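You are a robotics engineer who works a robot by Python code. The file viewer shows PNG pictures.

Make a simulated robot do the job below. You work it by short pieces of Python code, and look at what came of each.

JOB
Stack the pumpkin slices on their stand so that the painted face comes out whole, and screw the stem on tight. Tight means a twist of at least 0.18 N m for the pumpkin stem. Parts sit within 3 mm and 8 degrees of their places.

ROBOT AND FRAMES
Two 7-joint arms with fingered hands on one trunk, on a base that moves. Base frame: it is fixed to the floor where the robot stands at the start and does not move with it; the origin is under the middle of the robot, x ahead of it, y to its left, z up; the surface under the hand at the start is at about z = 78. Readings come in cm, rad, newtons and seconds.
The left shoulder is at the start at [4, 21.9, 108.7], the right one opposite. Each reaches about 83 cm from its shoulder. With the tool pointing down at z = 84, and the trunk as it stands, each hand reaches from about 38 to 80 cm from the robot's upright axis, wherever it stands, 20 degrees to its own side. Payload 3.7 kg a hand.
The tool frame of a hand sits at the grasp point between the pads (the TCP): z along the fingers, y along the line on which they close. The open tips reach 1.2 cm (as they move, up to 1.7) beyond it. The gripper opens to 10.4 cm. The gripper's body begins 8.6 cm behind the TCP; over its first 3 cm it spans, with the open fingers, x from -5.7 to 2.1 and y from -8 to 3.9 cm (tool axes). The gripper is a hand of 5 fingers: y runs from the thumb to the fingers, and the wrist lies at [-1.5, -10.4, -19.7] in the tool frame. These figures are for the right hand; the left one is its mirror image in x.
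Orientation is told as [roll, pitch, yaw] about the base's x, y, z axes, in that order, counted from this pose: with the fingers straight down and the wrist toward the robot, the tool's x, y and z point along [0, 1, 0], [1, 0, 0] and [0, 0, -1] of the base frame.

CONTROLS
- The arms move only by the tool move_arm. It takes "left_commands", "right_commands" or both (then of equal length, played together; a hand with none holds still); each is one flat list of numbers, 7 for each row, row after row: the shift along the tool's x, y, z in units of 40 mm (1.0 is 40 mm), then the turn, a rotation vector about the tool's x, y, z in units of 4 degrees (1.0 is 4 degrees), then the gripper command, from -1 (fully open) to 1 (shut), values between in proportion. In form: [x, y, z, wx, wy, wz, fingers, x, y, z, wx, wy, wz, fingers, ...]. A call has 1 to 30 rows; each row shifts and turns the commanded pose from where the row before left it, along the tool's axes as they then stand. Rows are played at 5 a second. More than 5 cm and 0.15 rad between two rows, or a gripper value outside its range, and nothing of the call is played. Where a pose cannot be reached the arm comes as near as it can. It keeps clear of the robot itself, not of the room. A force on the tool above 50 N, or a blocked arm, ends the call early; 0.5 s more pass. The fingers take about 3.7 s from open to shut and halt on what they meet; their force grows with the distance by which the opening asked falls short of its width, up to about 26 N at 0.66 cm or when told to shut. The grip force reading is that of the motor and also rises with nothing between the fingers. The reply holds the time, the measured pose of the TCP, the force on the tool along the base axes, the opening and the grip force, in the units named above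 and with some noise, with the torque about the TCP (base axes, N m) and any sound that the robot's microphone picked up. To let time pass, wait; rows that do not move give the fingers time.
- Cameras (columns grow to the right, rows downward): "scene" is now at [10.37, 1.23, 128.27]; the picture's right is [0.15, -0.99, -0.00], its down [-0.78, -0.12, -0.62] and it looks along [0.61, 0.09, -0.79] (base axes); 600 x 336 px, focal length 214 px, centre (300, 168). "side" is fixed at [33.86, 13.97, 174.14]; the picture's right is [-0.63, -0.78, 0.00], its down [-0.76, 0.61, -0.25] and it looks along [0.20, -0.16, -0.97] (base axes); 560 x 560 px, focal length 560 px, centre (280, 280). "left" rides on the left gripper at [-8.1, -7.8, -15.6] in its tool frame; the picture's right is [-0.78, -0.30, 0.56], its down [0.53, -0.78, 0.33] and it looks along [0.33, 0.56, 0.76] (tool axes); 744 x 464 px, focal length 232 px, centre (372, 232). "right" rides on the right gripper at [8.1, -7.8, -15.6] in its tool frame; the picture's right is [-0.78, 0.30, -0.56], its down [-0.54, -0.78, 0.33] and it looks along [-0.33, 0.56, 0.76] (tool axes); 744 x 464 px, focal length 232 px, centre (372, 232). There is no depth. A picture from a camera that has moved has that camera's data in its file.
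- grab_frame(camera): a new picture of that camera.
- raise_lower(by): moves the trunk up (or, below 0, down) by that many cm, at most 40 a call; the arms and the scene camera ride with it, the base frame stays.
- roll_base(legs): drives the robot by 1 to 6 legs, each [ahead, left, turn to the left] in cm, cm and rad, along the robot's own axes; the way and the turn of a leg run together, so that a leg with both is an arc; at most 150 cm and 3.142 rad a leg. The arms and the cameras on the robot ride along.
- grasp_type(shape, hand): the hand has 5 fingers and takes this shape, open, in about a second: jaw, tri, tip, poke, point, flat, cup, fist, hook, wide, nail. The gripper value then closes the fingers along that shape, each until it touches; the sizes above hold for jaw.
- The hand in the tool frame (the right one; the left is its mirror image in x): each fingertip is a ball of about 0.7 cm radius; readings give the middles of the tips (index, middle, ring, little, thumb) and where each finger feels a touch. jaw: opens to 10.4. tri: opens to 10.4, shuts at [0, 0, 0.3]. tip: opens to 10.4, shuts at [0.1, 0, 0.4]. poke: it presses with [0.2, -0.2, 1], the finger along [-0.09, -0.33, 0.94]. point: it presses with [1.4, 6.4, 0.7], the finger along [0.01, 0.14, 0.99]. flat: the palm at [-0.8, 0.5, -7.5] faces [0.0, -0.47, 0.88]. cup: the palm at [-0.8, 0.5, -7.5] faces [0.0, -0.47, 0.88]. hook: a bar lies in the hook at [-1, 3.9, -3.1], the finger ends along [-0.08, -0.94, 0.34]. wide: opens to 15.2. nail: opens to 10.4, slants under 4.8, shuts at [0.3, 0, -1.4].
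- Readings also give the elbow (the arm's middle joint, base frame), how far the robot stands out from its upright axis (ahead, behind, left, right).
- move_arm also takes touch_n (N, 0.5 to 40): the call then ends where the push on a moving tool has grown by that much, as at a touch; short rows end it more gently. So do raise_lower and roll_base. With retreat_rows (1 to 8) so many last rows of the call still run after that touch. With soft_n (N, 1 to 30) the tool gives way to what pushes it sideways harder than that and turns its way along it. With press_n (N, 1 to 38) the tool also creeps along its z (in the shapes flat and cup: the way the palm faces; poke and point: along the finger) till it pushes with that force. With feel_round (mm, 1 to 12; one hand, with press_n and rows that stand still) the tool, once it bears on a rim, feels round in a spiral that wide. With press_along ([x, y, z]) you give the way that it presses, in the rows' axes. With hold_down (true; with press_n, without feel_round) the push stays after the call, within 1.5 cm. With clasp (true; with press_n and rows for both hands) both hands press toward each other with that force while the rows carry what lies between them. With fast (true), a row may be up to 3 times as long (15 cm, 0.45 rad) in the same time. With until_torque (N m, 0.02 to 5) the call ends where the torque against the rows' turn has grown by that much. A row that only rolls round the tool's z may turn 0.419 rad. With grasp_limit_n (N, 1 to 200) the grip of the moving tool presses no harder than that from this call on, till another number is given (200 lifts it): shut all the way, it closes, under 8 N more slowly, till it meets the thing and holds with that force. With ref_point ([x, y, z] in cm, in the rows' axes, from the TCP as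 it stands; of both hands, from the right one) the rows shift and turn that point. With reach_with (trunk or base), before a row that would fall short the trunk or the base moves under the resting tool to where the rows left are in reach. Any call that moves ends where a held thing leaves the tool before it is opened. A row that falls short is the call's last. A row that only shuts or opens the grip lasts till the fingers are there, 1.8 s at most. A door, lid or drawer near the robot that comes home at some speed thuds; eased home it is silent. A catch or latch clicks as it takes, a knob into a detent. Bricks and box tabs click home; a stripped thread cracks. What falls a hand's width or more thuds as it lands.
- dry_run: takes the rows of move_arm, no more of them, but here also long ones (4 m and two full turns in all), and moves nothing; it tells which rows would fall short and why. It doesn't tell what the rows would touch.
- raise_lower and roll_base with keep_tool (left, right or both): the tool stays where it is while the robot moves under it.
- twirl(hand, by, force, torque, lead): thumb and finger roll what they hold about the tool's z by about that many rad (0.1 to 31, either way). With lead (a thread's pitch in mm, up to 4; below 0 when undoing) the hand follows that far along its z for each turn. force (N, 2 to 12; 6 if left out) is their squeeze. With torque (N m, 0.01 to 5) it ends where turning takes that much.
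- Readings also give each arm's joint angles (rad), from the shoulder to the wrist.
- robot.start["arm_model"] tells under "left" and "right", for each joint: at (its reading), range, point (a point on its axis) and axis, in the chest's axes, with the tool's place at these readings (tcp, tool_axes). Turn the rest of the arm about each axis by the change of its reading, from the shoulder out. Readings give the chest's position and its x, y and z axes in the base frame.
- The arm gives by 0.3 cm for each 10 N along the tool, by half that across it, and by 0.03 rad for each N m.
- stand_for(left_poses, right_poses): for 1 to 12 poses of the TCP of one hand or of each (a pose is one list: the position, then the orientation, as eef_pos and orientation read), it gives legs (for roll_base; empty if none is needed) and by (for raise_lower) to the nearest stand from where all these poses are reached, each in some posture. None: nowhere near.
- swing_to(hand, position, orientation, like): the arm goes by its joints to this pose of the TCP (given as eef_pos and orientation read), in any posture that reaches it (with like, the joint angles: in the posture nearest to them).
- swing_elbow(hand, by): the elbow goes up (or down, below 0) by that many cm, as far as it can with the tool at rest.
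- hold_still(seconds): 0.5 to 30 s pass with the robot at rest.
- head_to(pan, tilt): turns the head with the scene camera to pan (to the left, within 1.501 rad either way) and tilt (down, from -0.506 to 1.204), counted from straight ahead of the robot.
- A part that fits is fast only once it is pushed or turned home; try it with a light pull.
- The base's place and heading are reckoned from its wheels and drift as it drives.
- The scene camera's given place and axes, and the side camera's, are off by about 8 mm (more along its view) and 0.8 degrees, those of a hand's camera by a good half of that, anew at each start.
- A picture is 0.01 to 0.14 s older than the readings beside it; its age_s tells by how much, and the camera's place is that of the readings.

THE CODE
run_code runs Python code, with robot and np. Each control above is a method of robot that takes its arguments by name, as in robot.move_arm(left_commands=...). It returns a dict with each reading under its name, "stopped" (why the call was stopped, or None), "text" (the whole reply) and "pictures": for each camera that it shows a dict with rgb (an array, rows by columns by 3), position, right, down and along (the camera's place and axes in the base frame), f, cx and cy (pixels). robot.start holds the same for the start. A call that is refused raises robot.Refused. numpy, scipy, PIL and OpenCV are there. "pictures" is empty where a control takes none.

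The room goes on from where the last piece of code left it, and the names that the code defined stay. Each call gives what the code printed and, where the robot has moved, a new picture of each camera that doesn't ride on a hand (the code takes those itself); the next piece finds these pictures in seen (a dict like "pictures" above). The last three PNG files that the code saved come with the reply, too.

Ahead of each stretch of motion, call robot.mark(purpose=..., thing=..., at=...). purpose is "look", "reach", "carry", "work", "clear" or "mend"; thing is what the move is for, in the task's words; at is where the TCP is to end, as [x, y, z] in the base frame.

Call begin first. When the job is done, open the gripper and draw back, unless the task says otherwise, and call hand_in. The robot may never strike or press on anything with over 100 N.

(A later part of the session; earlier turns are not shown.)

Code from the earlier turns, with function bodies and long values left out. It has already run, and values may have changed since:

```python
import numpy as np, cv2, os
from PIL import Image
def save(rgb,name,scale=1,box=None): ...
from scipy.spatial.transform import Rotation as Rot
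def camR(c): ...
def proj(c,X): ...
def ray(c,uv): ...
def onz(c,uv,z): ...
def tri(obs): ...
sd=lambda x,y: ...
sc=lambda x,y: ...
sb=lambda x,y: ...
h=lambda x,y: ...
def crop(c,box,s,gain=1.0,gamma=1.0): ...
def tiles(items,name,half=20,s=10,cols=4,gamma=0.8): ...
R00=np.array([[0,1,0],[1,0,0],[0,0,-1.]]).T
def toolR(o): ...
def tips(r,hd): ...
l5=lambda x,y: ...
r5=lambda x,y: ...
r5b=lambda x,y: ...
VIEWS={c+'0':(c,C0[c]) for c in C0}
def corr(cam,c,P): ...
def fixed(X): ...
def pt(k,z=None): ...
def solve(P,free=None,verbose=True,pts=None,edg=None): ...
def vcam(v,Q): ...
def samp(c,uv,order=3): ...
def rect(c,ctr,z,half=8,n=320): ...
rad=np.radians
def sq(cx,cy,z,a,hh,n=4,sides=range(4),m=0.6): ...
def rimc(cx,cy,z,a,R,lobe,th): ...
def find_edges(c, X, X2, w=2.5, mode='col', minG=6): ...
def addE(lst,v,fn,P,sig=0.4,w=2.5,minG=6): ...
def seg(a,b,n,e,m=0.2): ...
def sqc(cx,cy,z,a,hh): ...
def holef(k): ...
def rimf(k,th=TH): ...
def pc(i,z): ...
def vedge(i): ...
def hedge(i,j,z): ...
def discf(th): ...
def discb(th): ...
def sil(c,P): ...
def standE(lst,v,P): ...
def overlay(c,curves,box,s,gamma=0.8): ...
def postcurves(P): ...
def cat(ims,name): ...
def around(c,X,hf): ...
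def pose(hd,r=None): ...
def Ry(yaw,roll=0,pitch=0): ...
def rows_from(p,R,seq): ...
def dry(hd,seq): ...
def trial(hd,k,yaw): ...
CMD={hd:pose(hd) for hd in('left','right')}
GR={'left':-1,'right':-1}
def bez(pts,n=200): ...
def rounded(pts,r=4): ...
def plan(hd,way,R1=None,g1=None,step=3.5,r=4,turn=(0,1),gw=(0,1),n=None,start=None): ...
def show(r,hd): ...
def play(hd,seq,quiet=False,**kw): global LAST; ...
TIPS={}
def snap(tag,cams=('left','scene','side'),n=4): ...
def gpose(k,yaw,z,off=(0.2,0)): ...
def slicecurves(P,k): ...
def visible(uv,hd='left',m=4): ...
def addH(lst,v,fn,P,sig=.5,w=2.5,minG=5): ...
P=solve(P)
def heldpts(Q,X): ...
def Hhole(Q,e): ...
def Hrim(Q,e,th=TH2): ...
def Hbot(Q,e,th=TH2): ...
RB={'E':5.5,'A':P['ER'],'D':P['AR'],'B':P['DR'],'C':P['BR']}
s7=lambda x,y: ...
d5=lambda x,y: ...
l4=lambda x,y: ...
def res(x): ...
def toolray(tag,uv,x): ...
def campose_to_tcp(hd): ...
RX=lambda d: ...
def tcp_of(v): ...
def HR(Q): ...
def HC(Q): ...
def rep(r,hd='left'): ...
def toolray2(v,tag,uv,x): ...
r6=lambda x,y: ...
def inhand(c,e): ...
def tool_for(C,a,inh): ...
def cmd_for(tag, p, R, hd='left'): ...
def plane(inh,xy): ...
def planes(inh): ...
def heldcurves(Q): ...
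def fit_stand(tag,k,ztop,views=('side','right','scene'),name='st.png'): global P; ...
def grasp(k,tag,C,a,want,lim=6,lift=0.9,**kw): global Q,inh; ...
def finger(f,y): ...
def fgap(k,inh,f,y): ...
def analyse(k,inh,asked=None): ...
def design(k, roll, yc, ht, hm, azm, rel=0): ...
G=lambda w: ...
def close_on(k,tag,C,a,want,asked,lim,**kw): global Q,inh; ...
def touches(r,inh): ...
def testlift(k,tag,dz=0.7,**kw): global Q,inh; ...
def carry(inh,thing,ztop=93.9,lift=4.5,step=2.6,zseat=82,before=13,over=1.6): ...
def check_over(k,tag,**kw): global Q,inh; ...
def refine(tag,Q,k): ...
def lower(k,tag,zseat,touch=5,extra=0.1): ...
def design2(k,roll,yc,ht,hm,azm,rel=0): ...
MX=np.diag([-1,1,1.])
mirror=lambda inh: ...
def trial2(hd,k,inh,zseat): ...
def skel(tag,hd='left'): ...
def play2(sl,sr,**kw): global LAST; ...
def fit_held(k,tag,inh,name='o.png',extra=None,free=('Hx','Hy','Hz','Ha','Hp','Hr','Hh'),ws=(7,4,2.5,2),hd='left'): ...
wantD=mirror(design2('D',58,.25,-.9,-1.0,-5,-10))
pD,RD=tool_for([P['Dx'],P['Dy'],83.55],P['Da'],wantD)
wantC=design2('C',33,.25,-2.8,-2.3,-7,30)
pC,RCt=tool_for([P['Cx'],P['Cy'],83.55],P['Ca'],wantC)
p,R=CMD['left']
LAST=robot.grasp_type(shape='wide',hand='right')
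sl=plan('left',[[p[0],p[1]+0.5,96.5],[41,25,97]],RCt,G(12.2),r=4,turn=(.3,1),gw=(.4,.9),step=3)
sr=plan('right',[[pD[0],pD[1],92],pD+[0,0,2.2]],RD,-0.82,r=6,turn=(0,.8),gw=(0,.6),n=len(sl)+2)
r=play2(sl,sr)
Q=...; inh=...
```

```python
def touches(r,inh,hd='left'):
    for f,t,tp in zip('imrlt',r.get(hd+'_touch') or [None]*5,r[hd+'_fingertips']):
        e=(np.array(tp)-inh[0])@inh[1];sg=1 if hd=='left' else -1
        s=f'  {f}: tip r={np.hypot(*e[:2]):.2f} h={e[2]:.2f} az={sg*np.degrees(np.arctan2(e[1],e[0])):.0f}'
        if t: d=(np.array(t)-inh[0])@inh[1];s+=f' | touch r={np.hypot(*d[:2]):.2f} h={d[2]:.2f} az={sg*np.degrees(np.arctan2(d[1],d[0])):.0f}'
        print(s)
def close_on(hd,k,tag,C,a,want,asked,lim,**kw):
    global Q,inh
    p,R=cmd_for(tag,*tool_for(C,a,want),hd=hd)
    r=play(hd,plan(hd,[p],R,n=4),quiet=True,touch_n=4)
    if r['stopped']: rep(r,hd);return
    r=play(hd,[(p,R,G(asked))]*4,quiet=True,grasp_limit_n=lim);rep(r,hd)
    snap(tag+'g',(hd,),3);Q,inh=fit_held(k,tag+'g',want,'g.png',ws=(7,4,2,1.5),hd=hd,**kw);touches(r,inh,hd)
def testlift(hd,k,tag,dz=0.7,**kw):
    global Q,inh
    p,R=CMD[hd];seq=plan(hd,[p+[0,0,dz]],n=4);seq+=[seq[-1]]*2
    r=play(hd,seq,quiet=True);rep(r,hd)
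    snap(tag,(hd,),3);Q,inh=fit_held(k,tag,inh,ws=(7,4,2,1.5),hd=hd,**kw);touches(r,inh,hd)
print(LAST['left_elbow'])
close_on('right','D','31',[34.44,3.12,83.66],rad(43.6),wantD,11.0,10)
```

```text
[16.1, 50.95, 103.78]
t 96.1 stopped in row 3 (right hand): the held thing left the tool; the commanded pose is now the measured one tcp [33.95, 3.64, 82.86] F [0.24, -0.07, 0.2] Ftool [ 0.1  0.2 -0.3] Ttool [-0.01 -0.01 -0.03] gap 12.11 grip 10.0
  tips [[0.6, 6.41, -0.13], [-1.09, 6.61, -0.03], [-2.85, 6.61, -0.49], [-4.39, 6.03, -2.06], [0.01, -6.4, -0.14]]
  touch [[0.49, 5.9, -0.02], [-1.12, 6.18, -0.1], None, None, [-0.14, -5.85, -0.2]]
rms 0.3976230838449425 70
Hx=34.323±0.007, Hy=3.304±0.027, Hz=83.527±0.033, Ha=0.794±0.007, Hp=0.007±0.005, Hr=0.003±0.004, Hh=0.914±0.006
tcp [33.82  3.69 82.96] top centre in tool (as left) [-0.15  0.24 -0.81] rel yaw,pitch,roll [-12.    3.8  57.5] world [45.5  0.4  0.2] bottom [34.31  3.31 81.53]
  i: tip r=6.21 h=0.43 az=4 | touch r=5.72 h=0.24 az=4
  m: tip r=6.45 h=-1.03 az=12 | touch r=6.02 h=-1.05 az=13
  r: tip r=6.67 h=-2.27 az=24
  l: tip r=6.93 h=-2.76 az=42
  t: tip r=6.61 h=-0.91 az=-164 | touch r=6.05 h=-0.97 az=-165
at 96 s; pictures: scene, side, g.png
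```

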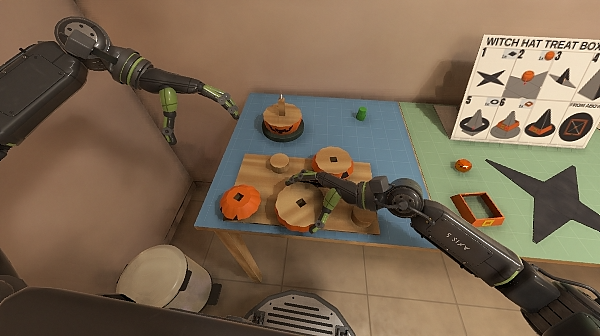

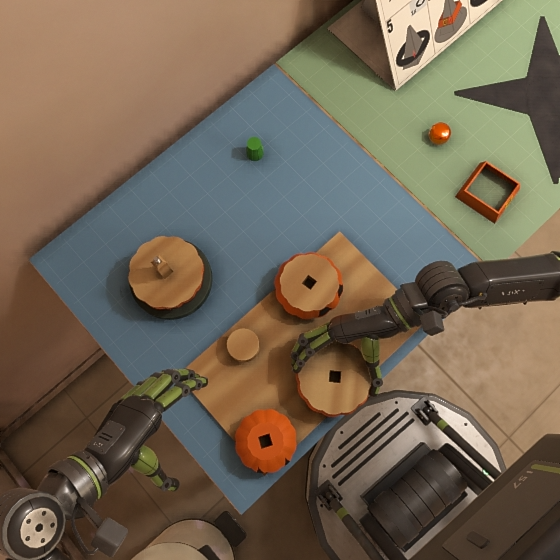

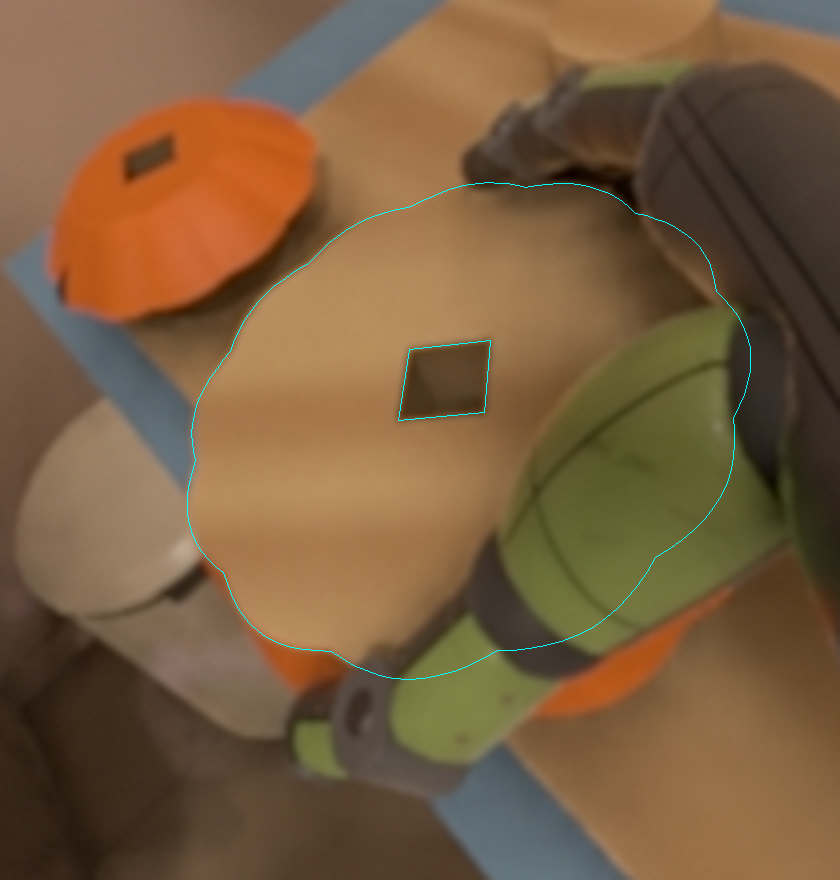

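```python
testlift('right','D','32')
```

```text
t 97.8 None tcp [33.94, 3.74, 83.67] F [-0.18, -0.33, -1.31] Ftool [-1.2 -0.4  0.5] Ttool [ 0.03 -0.06 -0.04] gap 10.93 grip 3.9
  tips [[0.54, 5.66, 0.31], [-1.12, 6.67, 0.08], [-2.82, 6.67, -0.44], [-4.35, 5.67, -1.87], [0.15, -6.08, 0.01]]
  touch [[-0.02, 5.5, 0.5], [-1.14, 6.18, 0.06], [-2.69, 6.17, -0.16], None, [0.01, -5.57, 0.08]]
rms 0.41121337392118257 73
Hx=34.269±0.008, Hy=3.821±0.031, Hz=84.012±0.037, Ha=0.796±0.007, Hp=-0.026±0.004, Hr=-0.139±0.004, Hh=0.915±0.007
tcp [33.75  3.74 83.79] top centre in tool (as left) [-0.05  0.49 -0.29] rel yaw,pitch,roll [-13.    6.5  65.4] world [45.6 -1.5 -7.9] bottom [34.32  3.55 82.03]
  i: tip r=5.17 h=0.78 az=5 | touch r=5.07 h=0.18 az=5
  m: tip r=6.28 h=-0.51 az=14 | touch r=5.80 h=-0.57 az=15
  r: tip r=6.57 h=-1.83 az=25 | touch r=6.02 h=-1.88 az=23
  l: tip r=6.42 h=-2.73 az=44
  t: tip r=6.53 h=-0.77 az=-164 | touch r=6.01 h=-0.87 az=-164
at 98 s; pictures: scene, side, o.png
```

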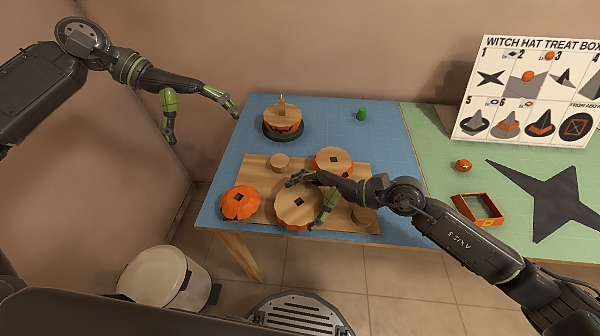

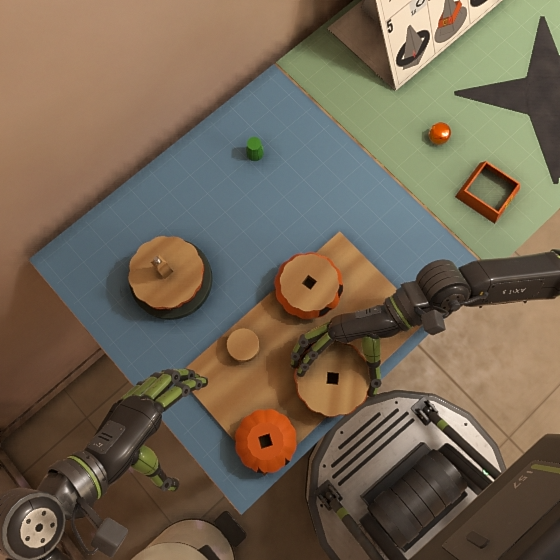

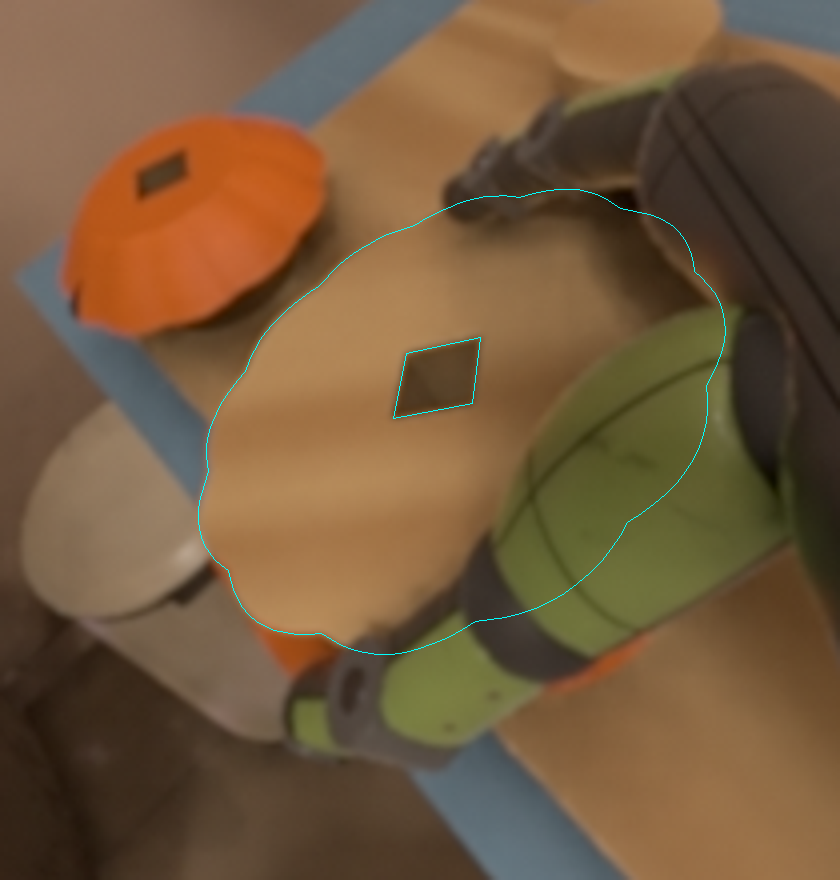

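```python
p,R=CMD['right']
r=play('right',[(p,R,G(10.62))]*2,quiet=True,grasp_limit_n=8);rep(r,'right')
p1,R1=cmd_for('32',*tool_for([34.4,3.4,84.35],Q['Ha'],inh),hd='right')
t=robot.dry_run(right_commands=rows_from(p,R,[(p1,R1,0)]))['text'];print(t)
print(trial2('right','D',mirror(inh),85.8))
testlift('right','D','33',0.4)
```

```text
t 98.7 None tcp [33.94, 3.74, 83.67] F [-0.08, -0.21, -1.32] Ftool [-1.2 -0.3  0.6] Ttool [ 0.01 -0.01  0.03] gap 10.81 grip 8.0
  tips [[0.61, 5.51, 0.41], [-1.12, 6.67, 0.08], [-2.82, 6.67, -0.44], [-4.26, 5.9, -1.99], [0.04, -6.07, -0.03]]
  touch [None, [-1.21, 6.18, 0.13], [-2.68, 6.21, -0.22], None, [-0.1, -5.62, 0.13]]
every row is in reach
right fingertips at the last pose, as now bent (base frame): [[38.2, 6.7, 84.9], [39.9, 6.6, 83.7], [40.7, 5.7, 82.3], [41.2, 3.5, 81.6], [28.9, 0.0, 83.2]]
every row is in reach
t 100.4 None tcp [33.84, 3.68, 83.89] F [0.04, 0.03, -0.55] Ftool [-0.5  0.   0.3] Ttool [-0.01 -0.   -0.04] gap 10.54 grip 4.6
  tips [[0.61, 5.51, 0.41], [-1.11, 6.25, 0.3], [-2.87, 6.36, -0.13], [-4.26, 5.9, -1.96], [0.03, -6.23, 0.04]]
  touch [None, [-1.14, 5.76, 0.32], [-2.67, 5.7, 0.01], None, [-0.13, -5.66, -0.09]]
rms 0.8799622550300681 56
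Hx=34.069±0.013, Hy=3.419±0.046, Hz=84.257±0.064, Ha=0.840±0.010, Hp=0.009±0.007, Hr=-0.080±0.006, Hh=0.894±0.008
tcp [33.84  3.71 84.1 ] top centre in tool (as left) [ 0.07  0.04 -0.4 ] rel yaw,pitch,roll [-15.    6.5  61.4] world [48.1  0.5 -4.6] bottom [34.05  3.26 82.26]
  i: tip r=5.51 h=0.82 az=4
  m: tip r=6.31 h=-0.54 az=14 | touch r=5.83 h=-0.64 az=14
  r: tip r=6.66 h=-1.86 az=25 | touch r=5.97 h=-1.83 az=24
  l: tip r=7.02 h=-2.26 az=44
  t: tip r=6.23 h=-0.83 az=-161 | touch r=5.65 h=-0.84 az=-163
at 100 s; pictures: scene, side, o.png
```

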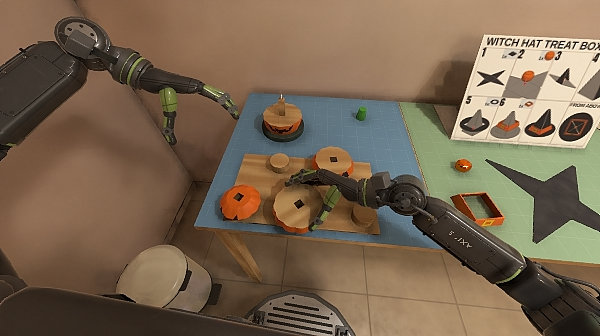

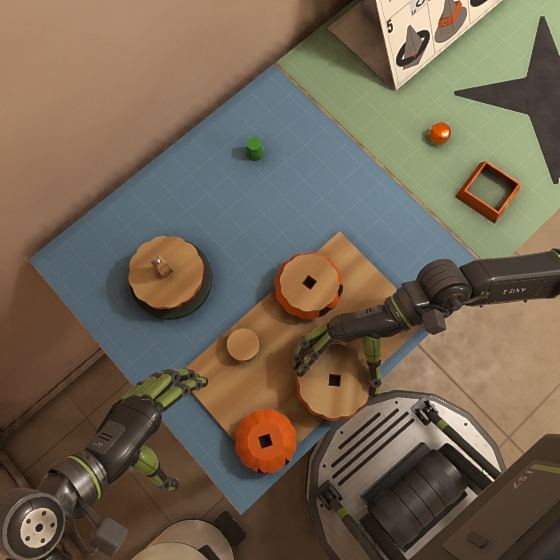

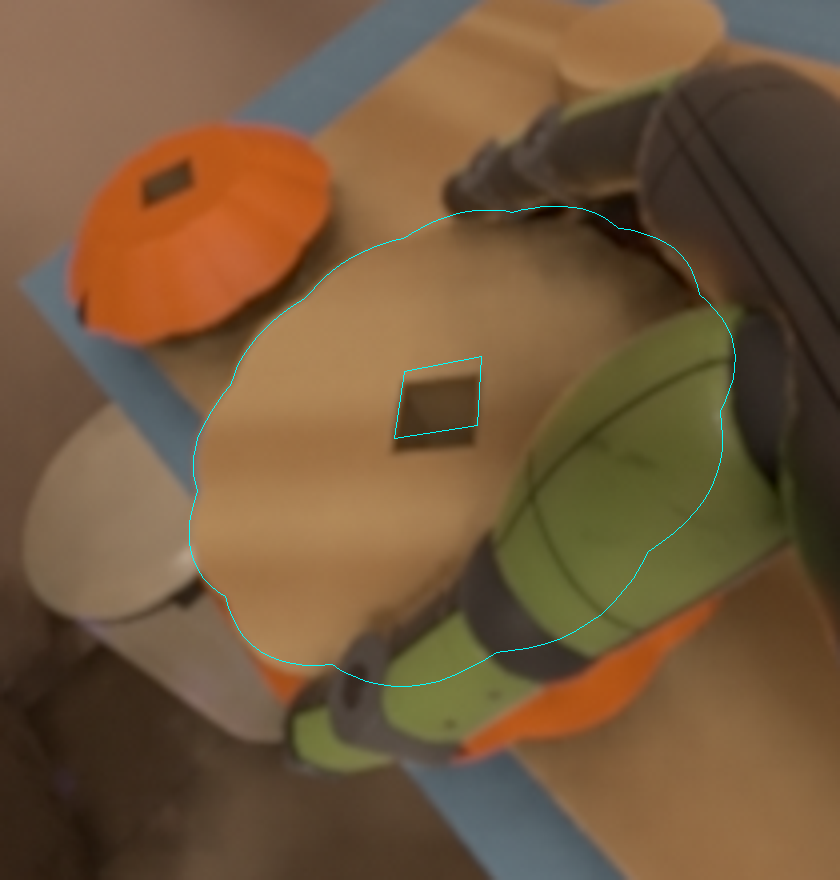

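```python
def reinit(hd,tag,inh,uv):
    c=vcam(hd+tag,P);p,R=tcp_of(hd+tag);X=p+R@inh[0];X2=c['position']+ray(c,uv)*np.linalg.norm(X-c['position']);return (R.T@(X2-p),inh[1])
Q,inh=fit_held('D','33',reinit('right','33',inh,(270+437/4,170+413/4)),ws=(6,4,2,1.5),hd='right');touches(LAST,inh,'right')
```

```text
rms 0.46130672354259755 72
Hx=33.936±0.008, Hy=3.712±0.031, Hz=83.529±0.039, Ha=0.799±0.008, Hp=0.007±0.005, Hr=0.005±0.004, Hh=0.916±0.006
tcp [33.84  3.71 84.1 ] top centre in tool (as left) [0.51 0.05 0.26] rel yaw,pitch,roll [-12.4   3.7  57.4] world [45.8  0.4  0.3] bottom [33.92  3.72 81.53]
  i: tip r=5.44 h=1.22 az=5
  m: tip r=6.23 h=-0.12 az=15 | touch r=5.74 h=-0.19 az=15
  r: tip r=6.61 h=-1.36 az=26 | touch r=5.91 h=-1.31 az=26
  l: tip r=7.12 h=-1.58 az=45
  t: tip r=6.30 h=0.17 az=-167 | touch r=5.73 h=0.14 az=-168
at 100 s; pictures: o.png
```

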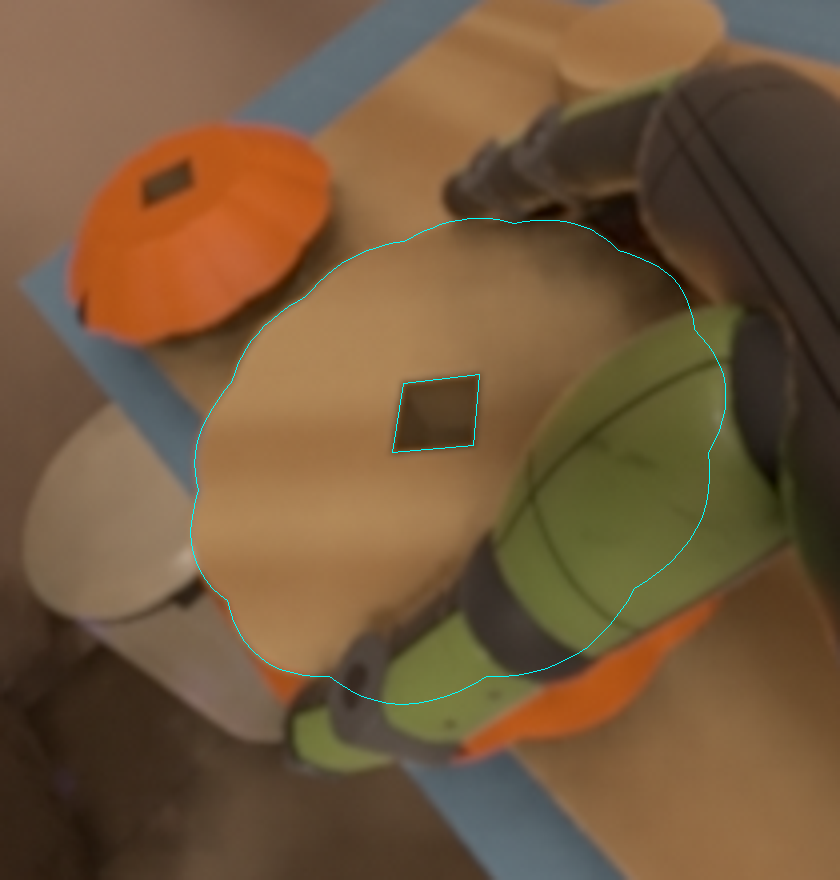

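```python
for roll,yc,ht,hm,az in[(30,.5,-1.0,-2.4,-3),(38,.5,-1.0,-2.4,-3),(38,.5,-1.4,-2.4,-3),(38,.5,-2.3,-2.4,-3),(38,.5,-2.9,-2.4,-3),(30,.9,-2.6,-2.4,-3),(38,.9,-2.6,-2.4,-3),(38,.9,-1.1,-2.4,-3),(46,.5,-1.0,-2.35,-3)]: analyse('D',design2('D',roll,yc,ht,hm,az))
```

```text
D roll 30 [-0.08 -1.77 -6.24  5.88  7.29]
  t: y=5.84 normal up -10 contact h -0.17 az -180.0 seg 20 tip h -1.02 
  i: y=7.46 normal up -28 contact h 0.00 az -3.1 seg 49 tip h -1.41 
  m: y=7.08 normal up 32 contact h -2.00 az 0.8 seg 6 tip h -2.50 
  r: y=6.62 normal up -9 contact h -2.00 az 19.9 seg 40 tip h -3.22 
  l: y=5.84 normal up 13 contact h -2.00 az 36.8 seg 13 tip h -2.52 
D roll 38 [-0.29 -1.68 -5.38  5.9   7.27]
  t: y=5.86 normal up -10 contact h -0.39 az -180.0 seg 17 tip h -1.02 
  i: y=7.44 normal up -30 contact h 0.00 az 0.2 seg 49 tip h -1.23 
  m: y=7.06 normal up 36 contact h -2.00 az 0.6 seg 5 tip h -2.49 
  r: y=6.62 normal up 2 contact h -2.00 az 21.3 seg 43 tip h -3.41 
  l: y=5.78 normal up -3 contact h -2.00 az 41.6 seg 40 tip h -3.06 
D roll 38 [-0.41 -1.85 -3.31  6.    7.2 ]
  t: y=6.10 normal up -32 contact h 0.00 az -180.0 seg 42 tip h -1.36 
  i: y=7.46 normal up -33 contact h 0.00 az 8.4 seg 49 tip h -1.18 
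  m: y=7.00 normal up 32 contact h -2.00 az 8.7 seg 6 tip h -2.49 
  r: y=6.58 normal up 2 contact h -2.00 az 29.3 seg 43 tip h -3.42 
  l: y=5.76 normal up 1 contact h -2.00 az 49.5 seg 40 tip h -3.09 
D roll 38 [-0.68 -2.2   1.38  6.25  7.02]
  t: y=6.60 normal up -29 contact h 0.00 az -180.0 seg 56 tip h -2.14 
  i: y=7.46 normal up -38 contact h 0.00 az 15.0 seg 49 tip h -1.06 
  m: y=6.82 normal up 30 contact h -2.00 az 14.8 seg 7 tip h -2.50 
  r: y=6.44 normal up -1 contact h -2.00 az 35.8 seg 44 tip h -3.45 
  l: y=5.64 normal up 2 contact h -2.00 az 56.4 seg 43 tip h -3.19 
D roll 38 [-0.86 -2.43  4.58  6.4   6.86]
  t: y=7.36 normal up -25 contact h 0.00 az -180.0 seg 63 tip h -2.56 
  i: y=7.44 normal up -39 contact h 0.00 az 18.7 seg 48 tip h -0.96 
  m: y=6.68 normal up 26 contact h -2.00 az 18.7 seg 8 tip h -2.51 
  r: y=6.32 normal up -5 contact h -2.00 az 39.9 seg 45 tip h -3.46 
  l: y=5.54 normal up 1 contact h -2.00 az 61.0 seg 46 tip h -3.25 
D roll 30 [-0.48 -2.51  0.04  5.76  7.46]
  t: y=6.22 normal up -29 contact h 0.00 az -180.0 seg 56 tip h -2.41 
  i: y=7.88 normal up -35 contact h 0.00 az 8.2 seg 48 tip h -1.19 
  m: y=7.26 normal up 26 contact h -2.00 az 11.7 seg 8 tip h -2.52 
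  r: y=6.84 normal up -6 contact h -2.00 az 30.5 seg 40 tip h -3.29 
  l: y=5.98 normal up 10 contact h -2.00 az 48.8 seg 20 tip h -2.69 
D roll 38 [-0.78 -2.35  1.05  5.81  7.42]
  t: y=6.32 normal up -26 contact h 0.00 az -180.0 seg 60 tip h -2.41 
  i: y=7.84 normal up -37 contact h 0.00 az 16.6 seg 48 tip h -1.03 
  m: y=7.22 normal up 31 contact h -2.00 az 16.5 seg 7 tip h -2.51 
  r: y=6.82 normal up -2 contact h -2.00 az 37.7 seg 45 tip h -3.48 
  l: y=5.92 normal up 5 contact h -2.00 az 58.4 seg 43 tip h -3.23 
D roll 38 [-0.31 -1.78 -6.53  5.45  7.69]
  t: y=5.40 normal up -10 contact h -0.91 az -180.0 seg 7 tip h -1.11 
  i: y=7.82 normal up -31 contact h 0.00 az -2.7 seg 49 tip h -1.22 
  m: y=7.48 normal up 37 contact h -2.00 az -2.4 seg 5 tip h -2.49 
  r: y=7.02 normal up 1 contact h -2.00 az 18.5 seg 44 tip h -3.44 
  l: y=6.10 normal up -4 contact h -2.00 az 38.8 seg 40 tip h -3.05 
D roll 46 [-0.46 -1.54 -4.3   5.93  7.23]
  t: y=5.94 normal up -36 contact h 0.00 az -180.0 seg 40 tip h -1.00 
  i: y=7.42 normal up -32 contact h 0.00 az 12.5 seg 49 tip h -1.01 
  m: y=7.06 normal up 36 contact h -2.00 az 9.1 seg 3 tip h -2.41 
  r: y=6.60 normal up 6 contact h -2.00 az 32.6 seg 48 tip h -3.54 
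  l: y=5.70 normal up 18 contact h -2.00 az 54.6 seg 51 tip h -3.53
at 100 s; pictures: none, as the robot has not moved
```

```python
import inspect
snap('34',cams=('right','left','scene','side'))
Image.fromarray(VIEWS['right34'][1]['rgb'].astype(np.uint8)).resize((1488,928),Image.LANCZOS).save('r.png')
Image.fromarray(VIEWS['side34'][1]['rgb'].astype(np.uint8)).resize((1120,1120),Image.LANCZOS).save('sd.png')
Image.fromarray(VIEWS['scene34'][1]['rgb'].astype(np.uint8)).resize((1500,840),Image.LANCZOS).save('sc.png')
```

```text
at 100 s; pictures: r.png, sd.png, sc.png
```

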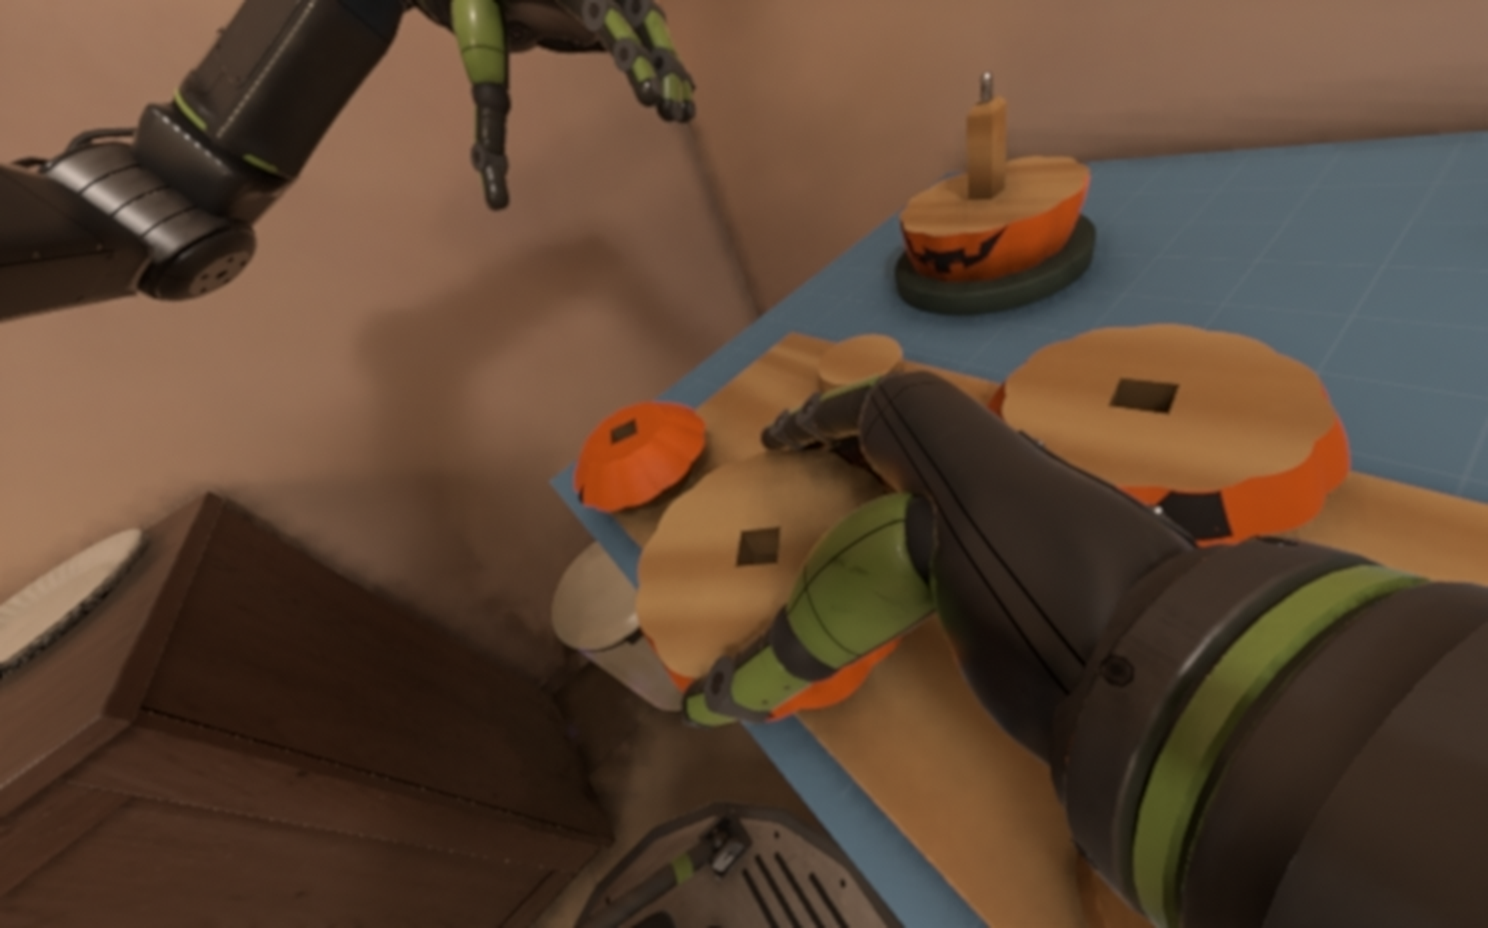

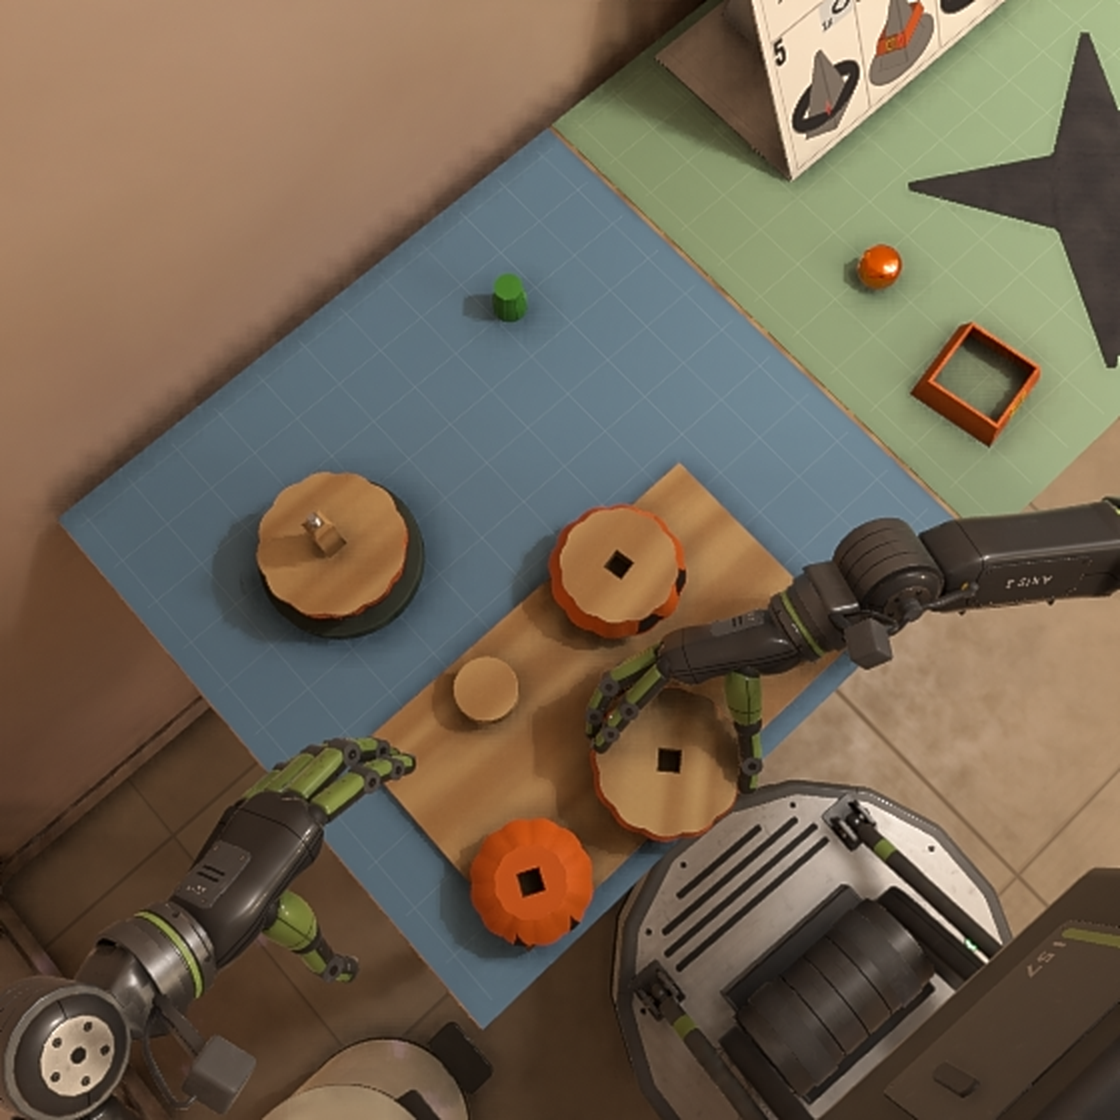

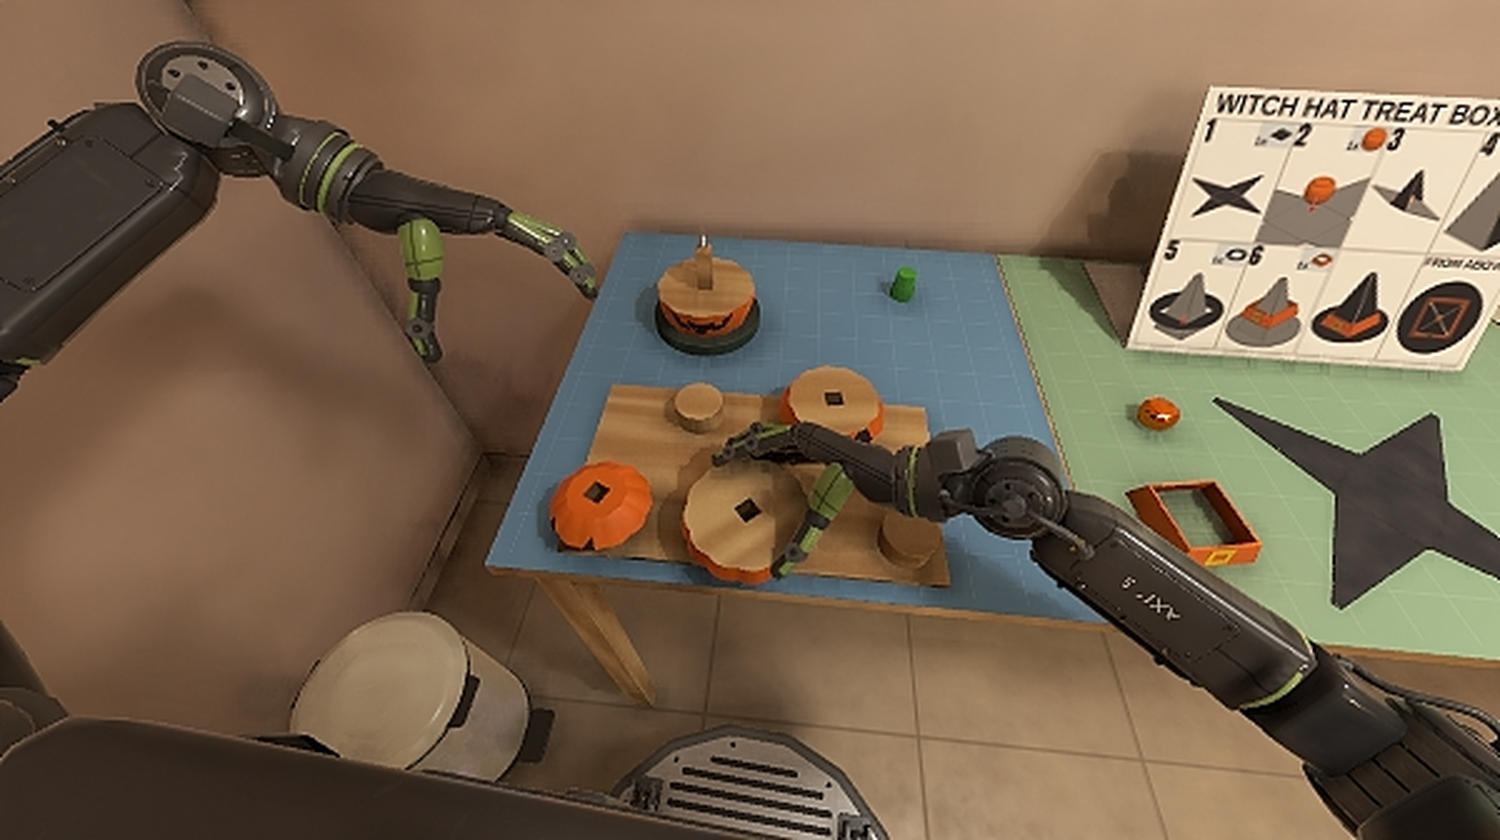

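```python
w=design2('D',38,0.6,-1.0,-2.4,-3,rel=-10)
analyse('D',w,11)
```

```text
D roll 38 [-0.28 -1.69 -5.87  5.78  7.38]
  t: y=5.74 normal up -10 contact h -0.44 az -180.0 seg 16 tip h -1.02 gap at asked 0.41
  i: y=7.54 normal up -30 contact h 0.00 az -0.1 seg 49 tip h -1.23 gap at asked -0.71
  m: y=7.16 normal up 38 contact h -2.00 az 0.2 seg 5 tip h -2.49 gap at asked -0.58
  r: y=6.72 normal up 3 contact h -2.00 az 20.9 seg 43 tip h -3.42 gap at asked -0.59
  l: y=5.86 normal up -4 contact h -2.00 az 41.3 seg 40 tip h -3.05 gap at asked -0.13
at 100 s; pictures: none, as the robot has not moved
```

```python
Q,inh=fit_held('D','34',inh,None,ws=(4,2,1.5),hd='right')
P['Dx'],P['Dy'],P['Da']=Q['Hx'],Q['Hy'],Q['Ha']
wL=design2('D',38,0.55,-1.1,-2.4,-3,rel=-10);wantD=mirror(wL);analyse('D',wL,9.5)
pD,RD=tool_for([P['Dx'],P['Dy'],83.55],P['Da'],wantD)
p,R=cmd_for('34',pD,RD,'right');print(p,CMD['right'][0])
seq=plan('right',[p],R,g1=-1,gw=(-1,0),n=6)
off=CMD['right'][0]-tcp_of('right34')[0]
for q,Rq,g in [(CMD['right'][0],CMD['right'][1],-1)]+seq:
    ih=mirror((Rq.T@(np.array([P['Dx'],P['Dy'],83.55])-(q-off)),Rq.T@Rot.from_euler('z',P['Da']).as_matrix()))
    ib=mirror((Rq.T@(np.array([P['Bx'],P['By'],83.55])-(q-off)),Rq.T@Rot.from_euler('z',P['Da']).as_matrix()))
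    print([round(fgap('D',ih,f,8.2)[0],2) for f in 'timrl'],[round(fgap('B',ib,f,8.3)[0],2) for f in 'rl'])
print(trial2('right','D',wL,86))
```

```text
rms 0.4212916101019329 72
Hx=33.936±0.008, Hy=3.714±0.031, Hz=83.532±0.039, Ha=0.798±0.008, Hp=0.005±0.005, Hr=0.006±0.004, Hh=0.915±0.006
tcp [33.84  3.71 84.1 ] top centre in tool (as left) [0.51 0.05 0.26] rel yaw,pitch,roll [-12.3   3.6  57.4] world [45.7  0.3  0.3] bottom [33.93  3.73 81.53]
D roll 38 [-0.32 -1.73 -5.1   5.87  7.31]
  t: y=5.84 normal up -43 contact h 0.00 az -180.0 seg 40 tip h -1.11 gap at asked -0.34
  i: y=7.50 normal up -31 contact h 0.00 az 7.2 seg 49 tip h -1.21 gap at asked -0.71
  m: y=7.10 normal up 37 contact h -2.00 az 7.5 seg 5 tip h -2.49 gap at asked -0.71
  r: y=6.66 normal up 3 contact h -2.00 az 28.2 seg 43 tip h -3.42 gap at asked -0.71
  l: y=5.82 normal up -3 contact h -2.00 az 48.5 seg 40 tip h -3.06 gap at asked -0.67
[33.01779795  3.90322408 81.91025239] [33.95  3.64 83.96]
[np.float64(1.76), np.float64(2.73), np.float64(2.14), np.float64(2.25), np.float64(3.56)] [np.float64(3.07), np.float64(1.08)]
[np.float64(1.76), np.float64(2.56), np.float64(2.04), np.float64(2.16), np.float64(3.48)] [np.float64(3.13), np.float64(1.15)]
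[np.float64(1.73), np.float64(2.1), np.float64(1.78), np.float64(1.9), np.float64(3.25)] [np.float64(3.34), np.float64(1.37)]
[np.float64(1.69), np.float64(1.72), np.float64(1.53), np.float64(1.64), np.float64(3.02)] [np.float64(3.56), np.float64(1.63)]
[np.float64(1.64), np.float64(1.34), np.float64(1.28), np.float64(1.43), np.float64(2.79)] [np.float64(3.78), np.float64(1.91)]
[np.float64(1.57), np.float64(0.95), np.float64(1.03), np.float64(1.35), np.float64(2.56)] [np.float64(4.01), np.float64(2.22)]
[np.float64(1.55), np.float64(0.82), np.float64(0.96), np.float64(1.35), np.float64(2.49)] [np.float64(4.08), np.float64(2.32)]
every row is in reach
at 100 s; pictures: scene, side
```

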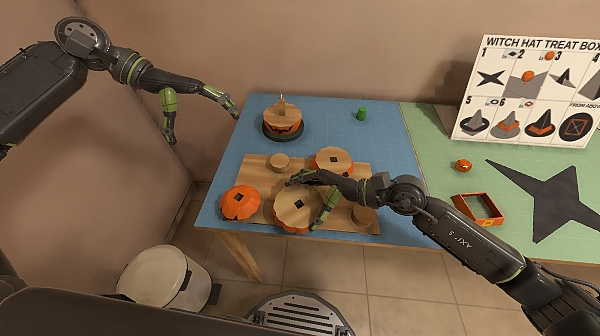

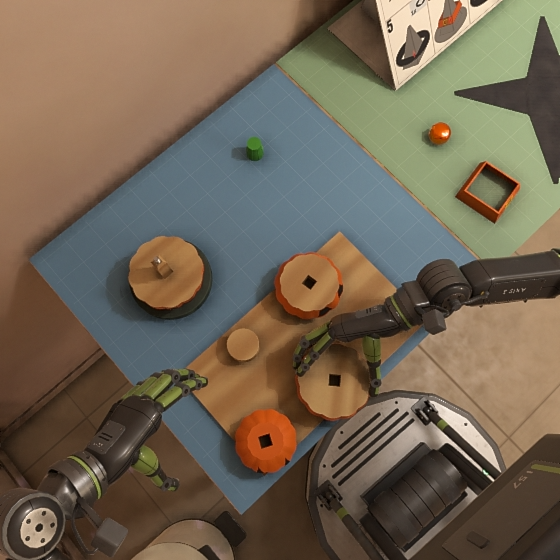

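```python
wL=design2('D',38,0.55,-0.95,-2.4,-3,rel=-10);wantD=mirror(wL);analyse('D',wL,9.5)
pD,RD=tool_for([P['Dx'],P['Dy'],83.55],P['Da'],wantD)
p,R=cmd_for('34',pD,RD,'right')
robot.mark(purpose='mend',thing='third pumpkin slice',at=list(map(float,p)))
seq=[(CMD['right'][0],CMD['right'][1],-0.95)]+plan('right',[p],R,g1=-1,gw=(-1,0),n=6)
r=play('right',seq,quiet=True,touch_n=4);rep(r,'right')
snap('35',('right',),3);Q,inh=fit_held('D','35',wantD,'o.png',ws=(7,4,2,1.5),hd='right');touches(r,inh,'right')
```

```text
D roll 38 [-0.27 -1.66 -5.88  5.83  7.33]
  t: y=5.80 normal up -10 contact h -0.34 az -180.0 seg 17 tip h -0.97 gap at asked -0.31
  i: y=7.50 normal up -30 contact h 0.00 az 0.2 seg 49 tip h -1.23 gap at asked -0.70
  m: y=7.12 normal up 37 contact h -2.00 az 0.6 seg 5 tip h -2.49 gap at asked -0.71
  r: y=6.68 normal up 3 contact h -2.00 az 21.3 seg 43 tip h -3.41 gap at asked -0.72
  l: y=5.82 normal up -4 contact h -2.00 az 41.7 seg 40 tip h -3.05 gap at asked -0.68
t 103.2 None tcp [32.93, 3.81, 82.18] F [0.5, -0.3, -0.8] Ftool [-0.9  0.3  0.3] Ttool [ 0.01  0.01 -0.02] gap 15.14 grip 0.1
  tips [[0.59, 8.28, -1.43], [-1.07, 8.28, -1.25], [-2.68, 8.37, -1.7], [-4.42, 7.73, -3.62], [-0.06, -8.39, -1.48]]
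  touch None
rms 0.33497313104152776 70
Hx=33.943±0.008, Hy=3.761±0.013, Hz=83.510±0.036, Ha=0.785±0.006, Hp=0.006±0.007, Hr=-0.006±0.005, Hh=0.913±0.005
tcp [32.85  3.91 82.15] top centre in tool (as left) [-0.29  0.66 -1.59] rel yaw,pitch,roll [-9.5 -5.4 38.1] world [45.   0.3 -0.4] bottom [33.93  3.75 81.51]
  i: tip r=7.60 h=-0.66 az=7
  m: tip r=7.53 h=-1.82 az=16
  r: tip r=7.89 h=-2.47 az=27
  l: tip r=8.51 h=-1.97 az=45
  t: tip r=9.04 h=0.55 az=-172
at 103 s; pictures: scene, side, o.png
```

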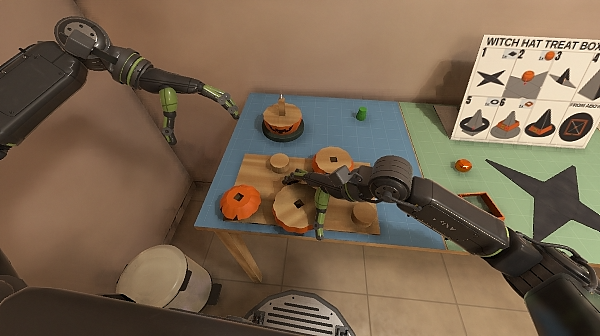

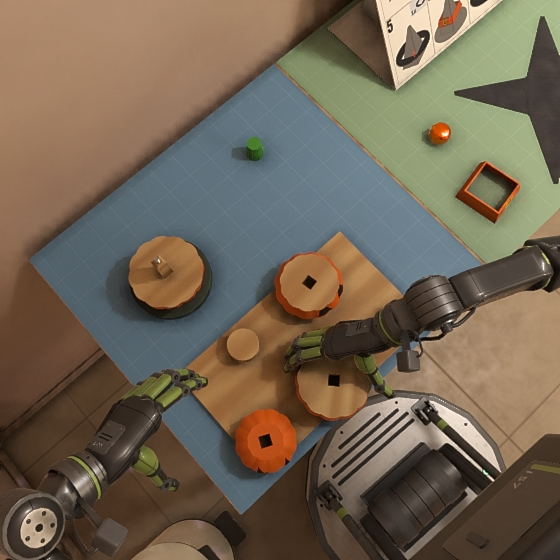

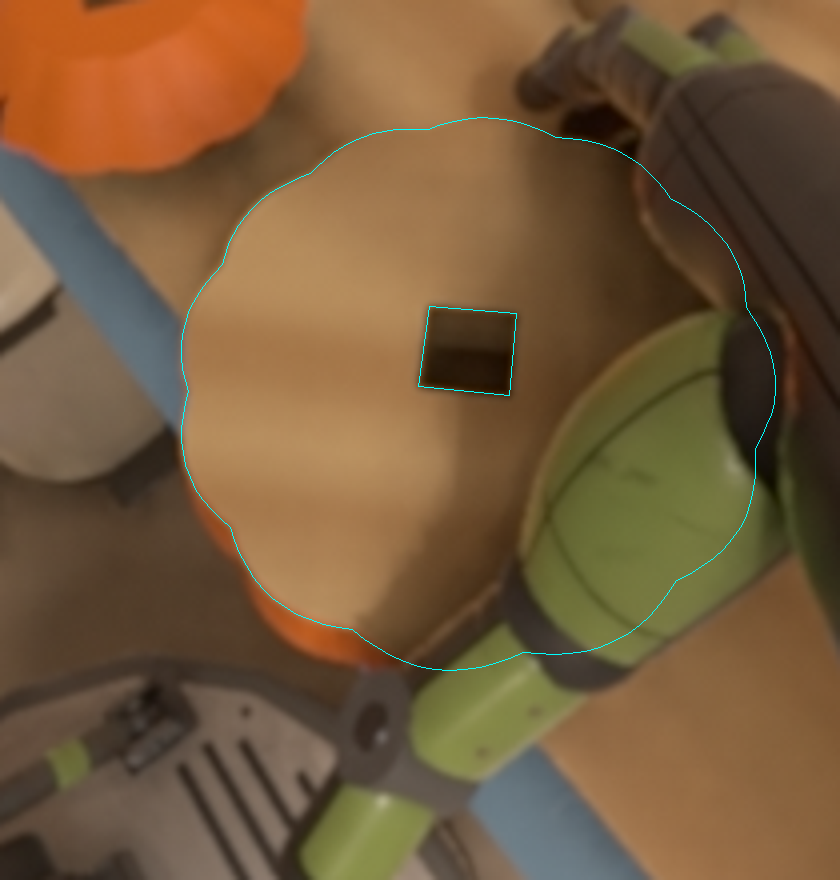

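```python
p,R=CMD['right'];p=p+[0,0,-0.06]
r=play('right',[(p,R,G(9.8))]*5,quiet=True,grasp_limit_n=12);rep(r,'right')
snap('36',('right',),3);Q,inh=fit_held('D','36',inh,'g.png',ws=(7,4,2,1.5),hd='right');touches(r,inh,'right')
```

```text
t 104.5 stopped in row 1 (right hand): the held thing left the tool; the commanded pose is now the measured one tcp [33.04, 3.85, 82.1] F [0.3, -0.6, 1.5] Ftool [ 0.4 -0.3 -1.6] Ttool [-0.01  0.02  0.02] gap 11.94 grip 12.0
  tips [[0.74, 6.39, 0.02], [-1.09, 6.07, 0.23], [-2.72, 5.97, -0.01], [-4.24, 5.69, -1.87], [0.05, -6.59, -0.23]]
  touch [[0.65, 5.94, -0.02], [-0.96, 5.99, -0.8], None, None, [-0.05, -5.98, -0.6]]
rms 1.0263520588321842 47
Hx=33.460±0.015, Hy=3.389±0.024, Hz=85.126±0.066, Ha=0.859±0.010, Hp=-0.031±0.007, Hr=-0.256±0.006, Hh=0.862±0.009
tcp [32.94  3.81 82.1 ] top centre in tool (as left) [-1.36 -0.13 -2.78] rel yaw,pitch,roll [-13.4   1.4  51. ] world [ 49.2  -1.8 -14.6] bottom [33.52  2.88 83.19]
  i: tip r=6.81 h=-2.09 az=-2 | touch r=6.35 h=-2.14 az=-2
  m: tip r=6.34 h=-3.65 az=6 | touch r=6.19 h=-2.90 az=13
  r: tip r=6.23 h=-4.77 az=17
  l: tip r=6.57 h=-4.79 az=39
  t: tip r=6.50 h=-2.77 az=-156 | touch r=5.84 h=-2.60 az=-159
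at 105 s; pictures: scene, side, g.png
```

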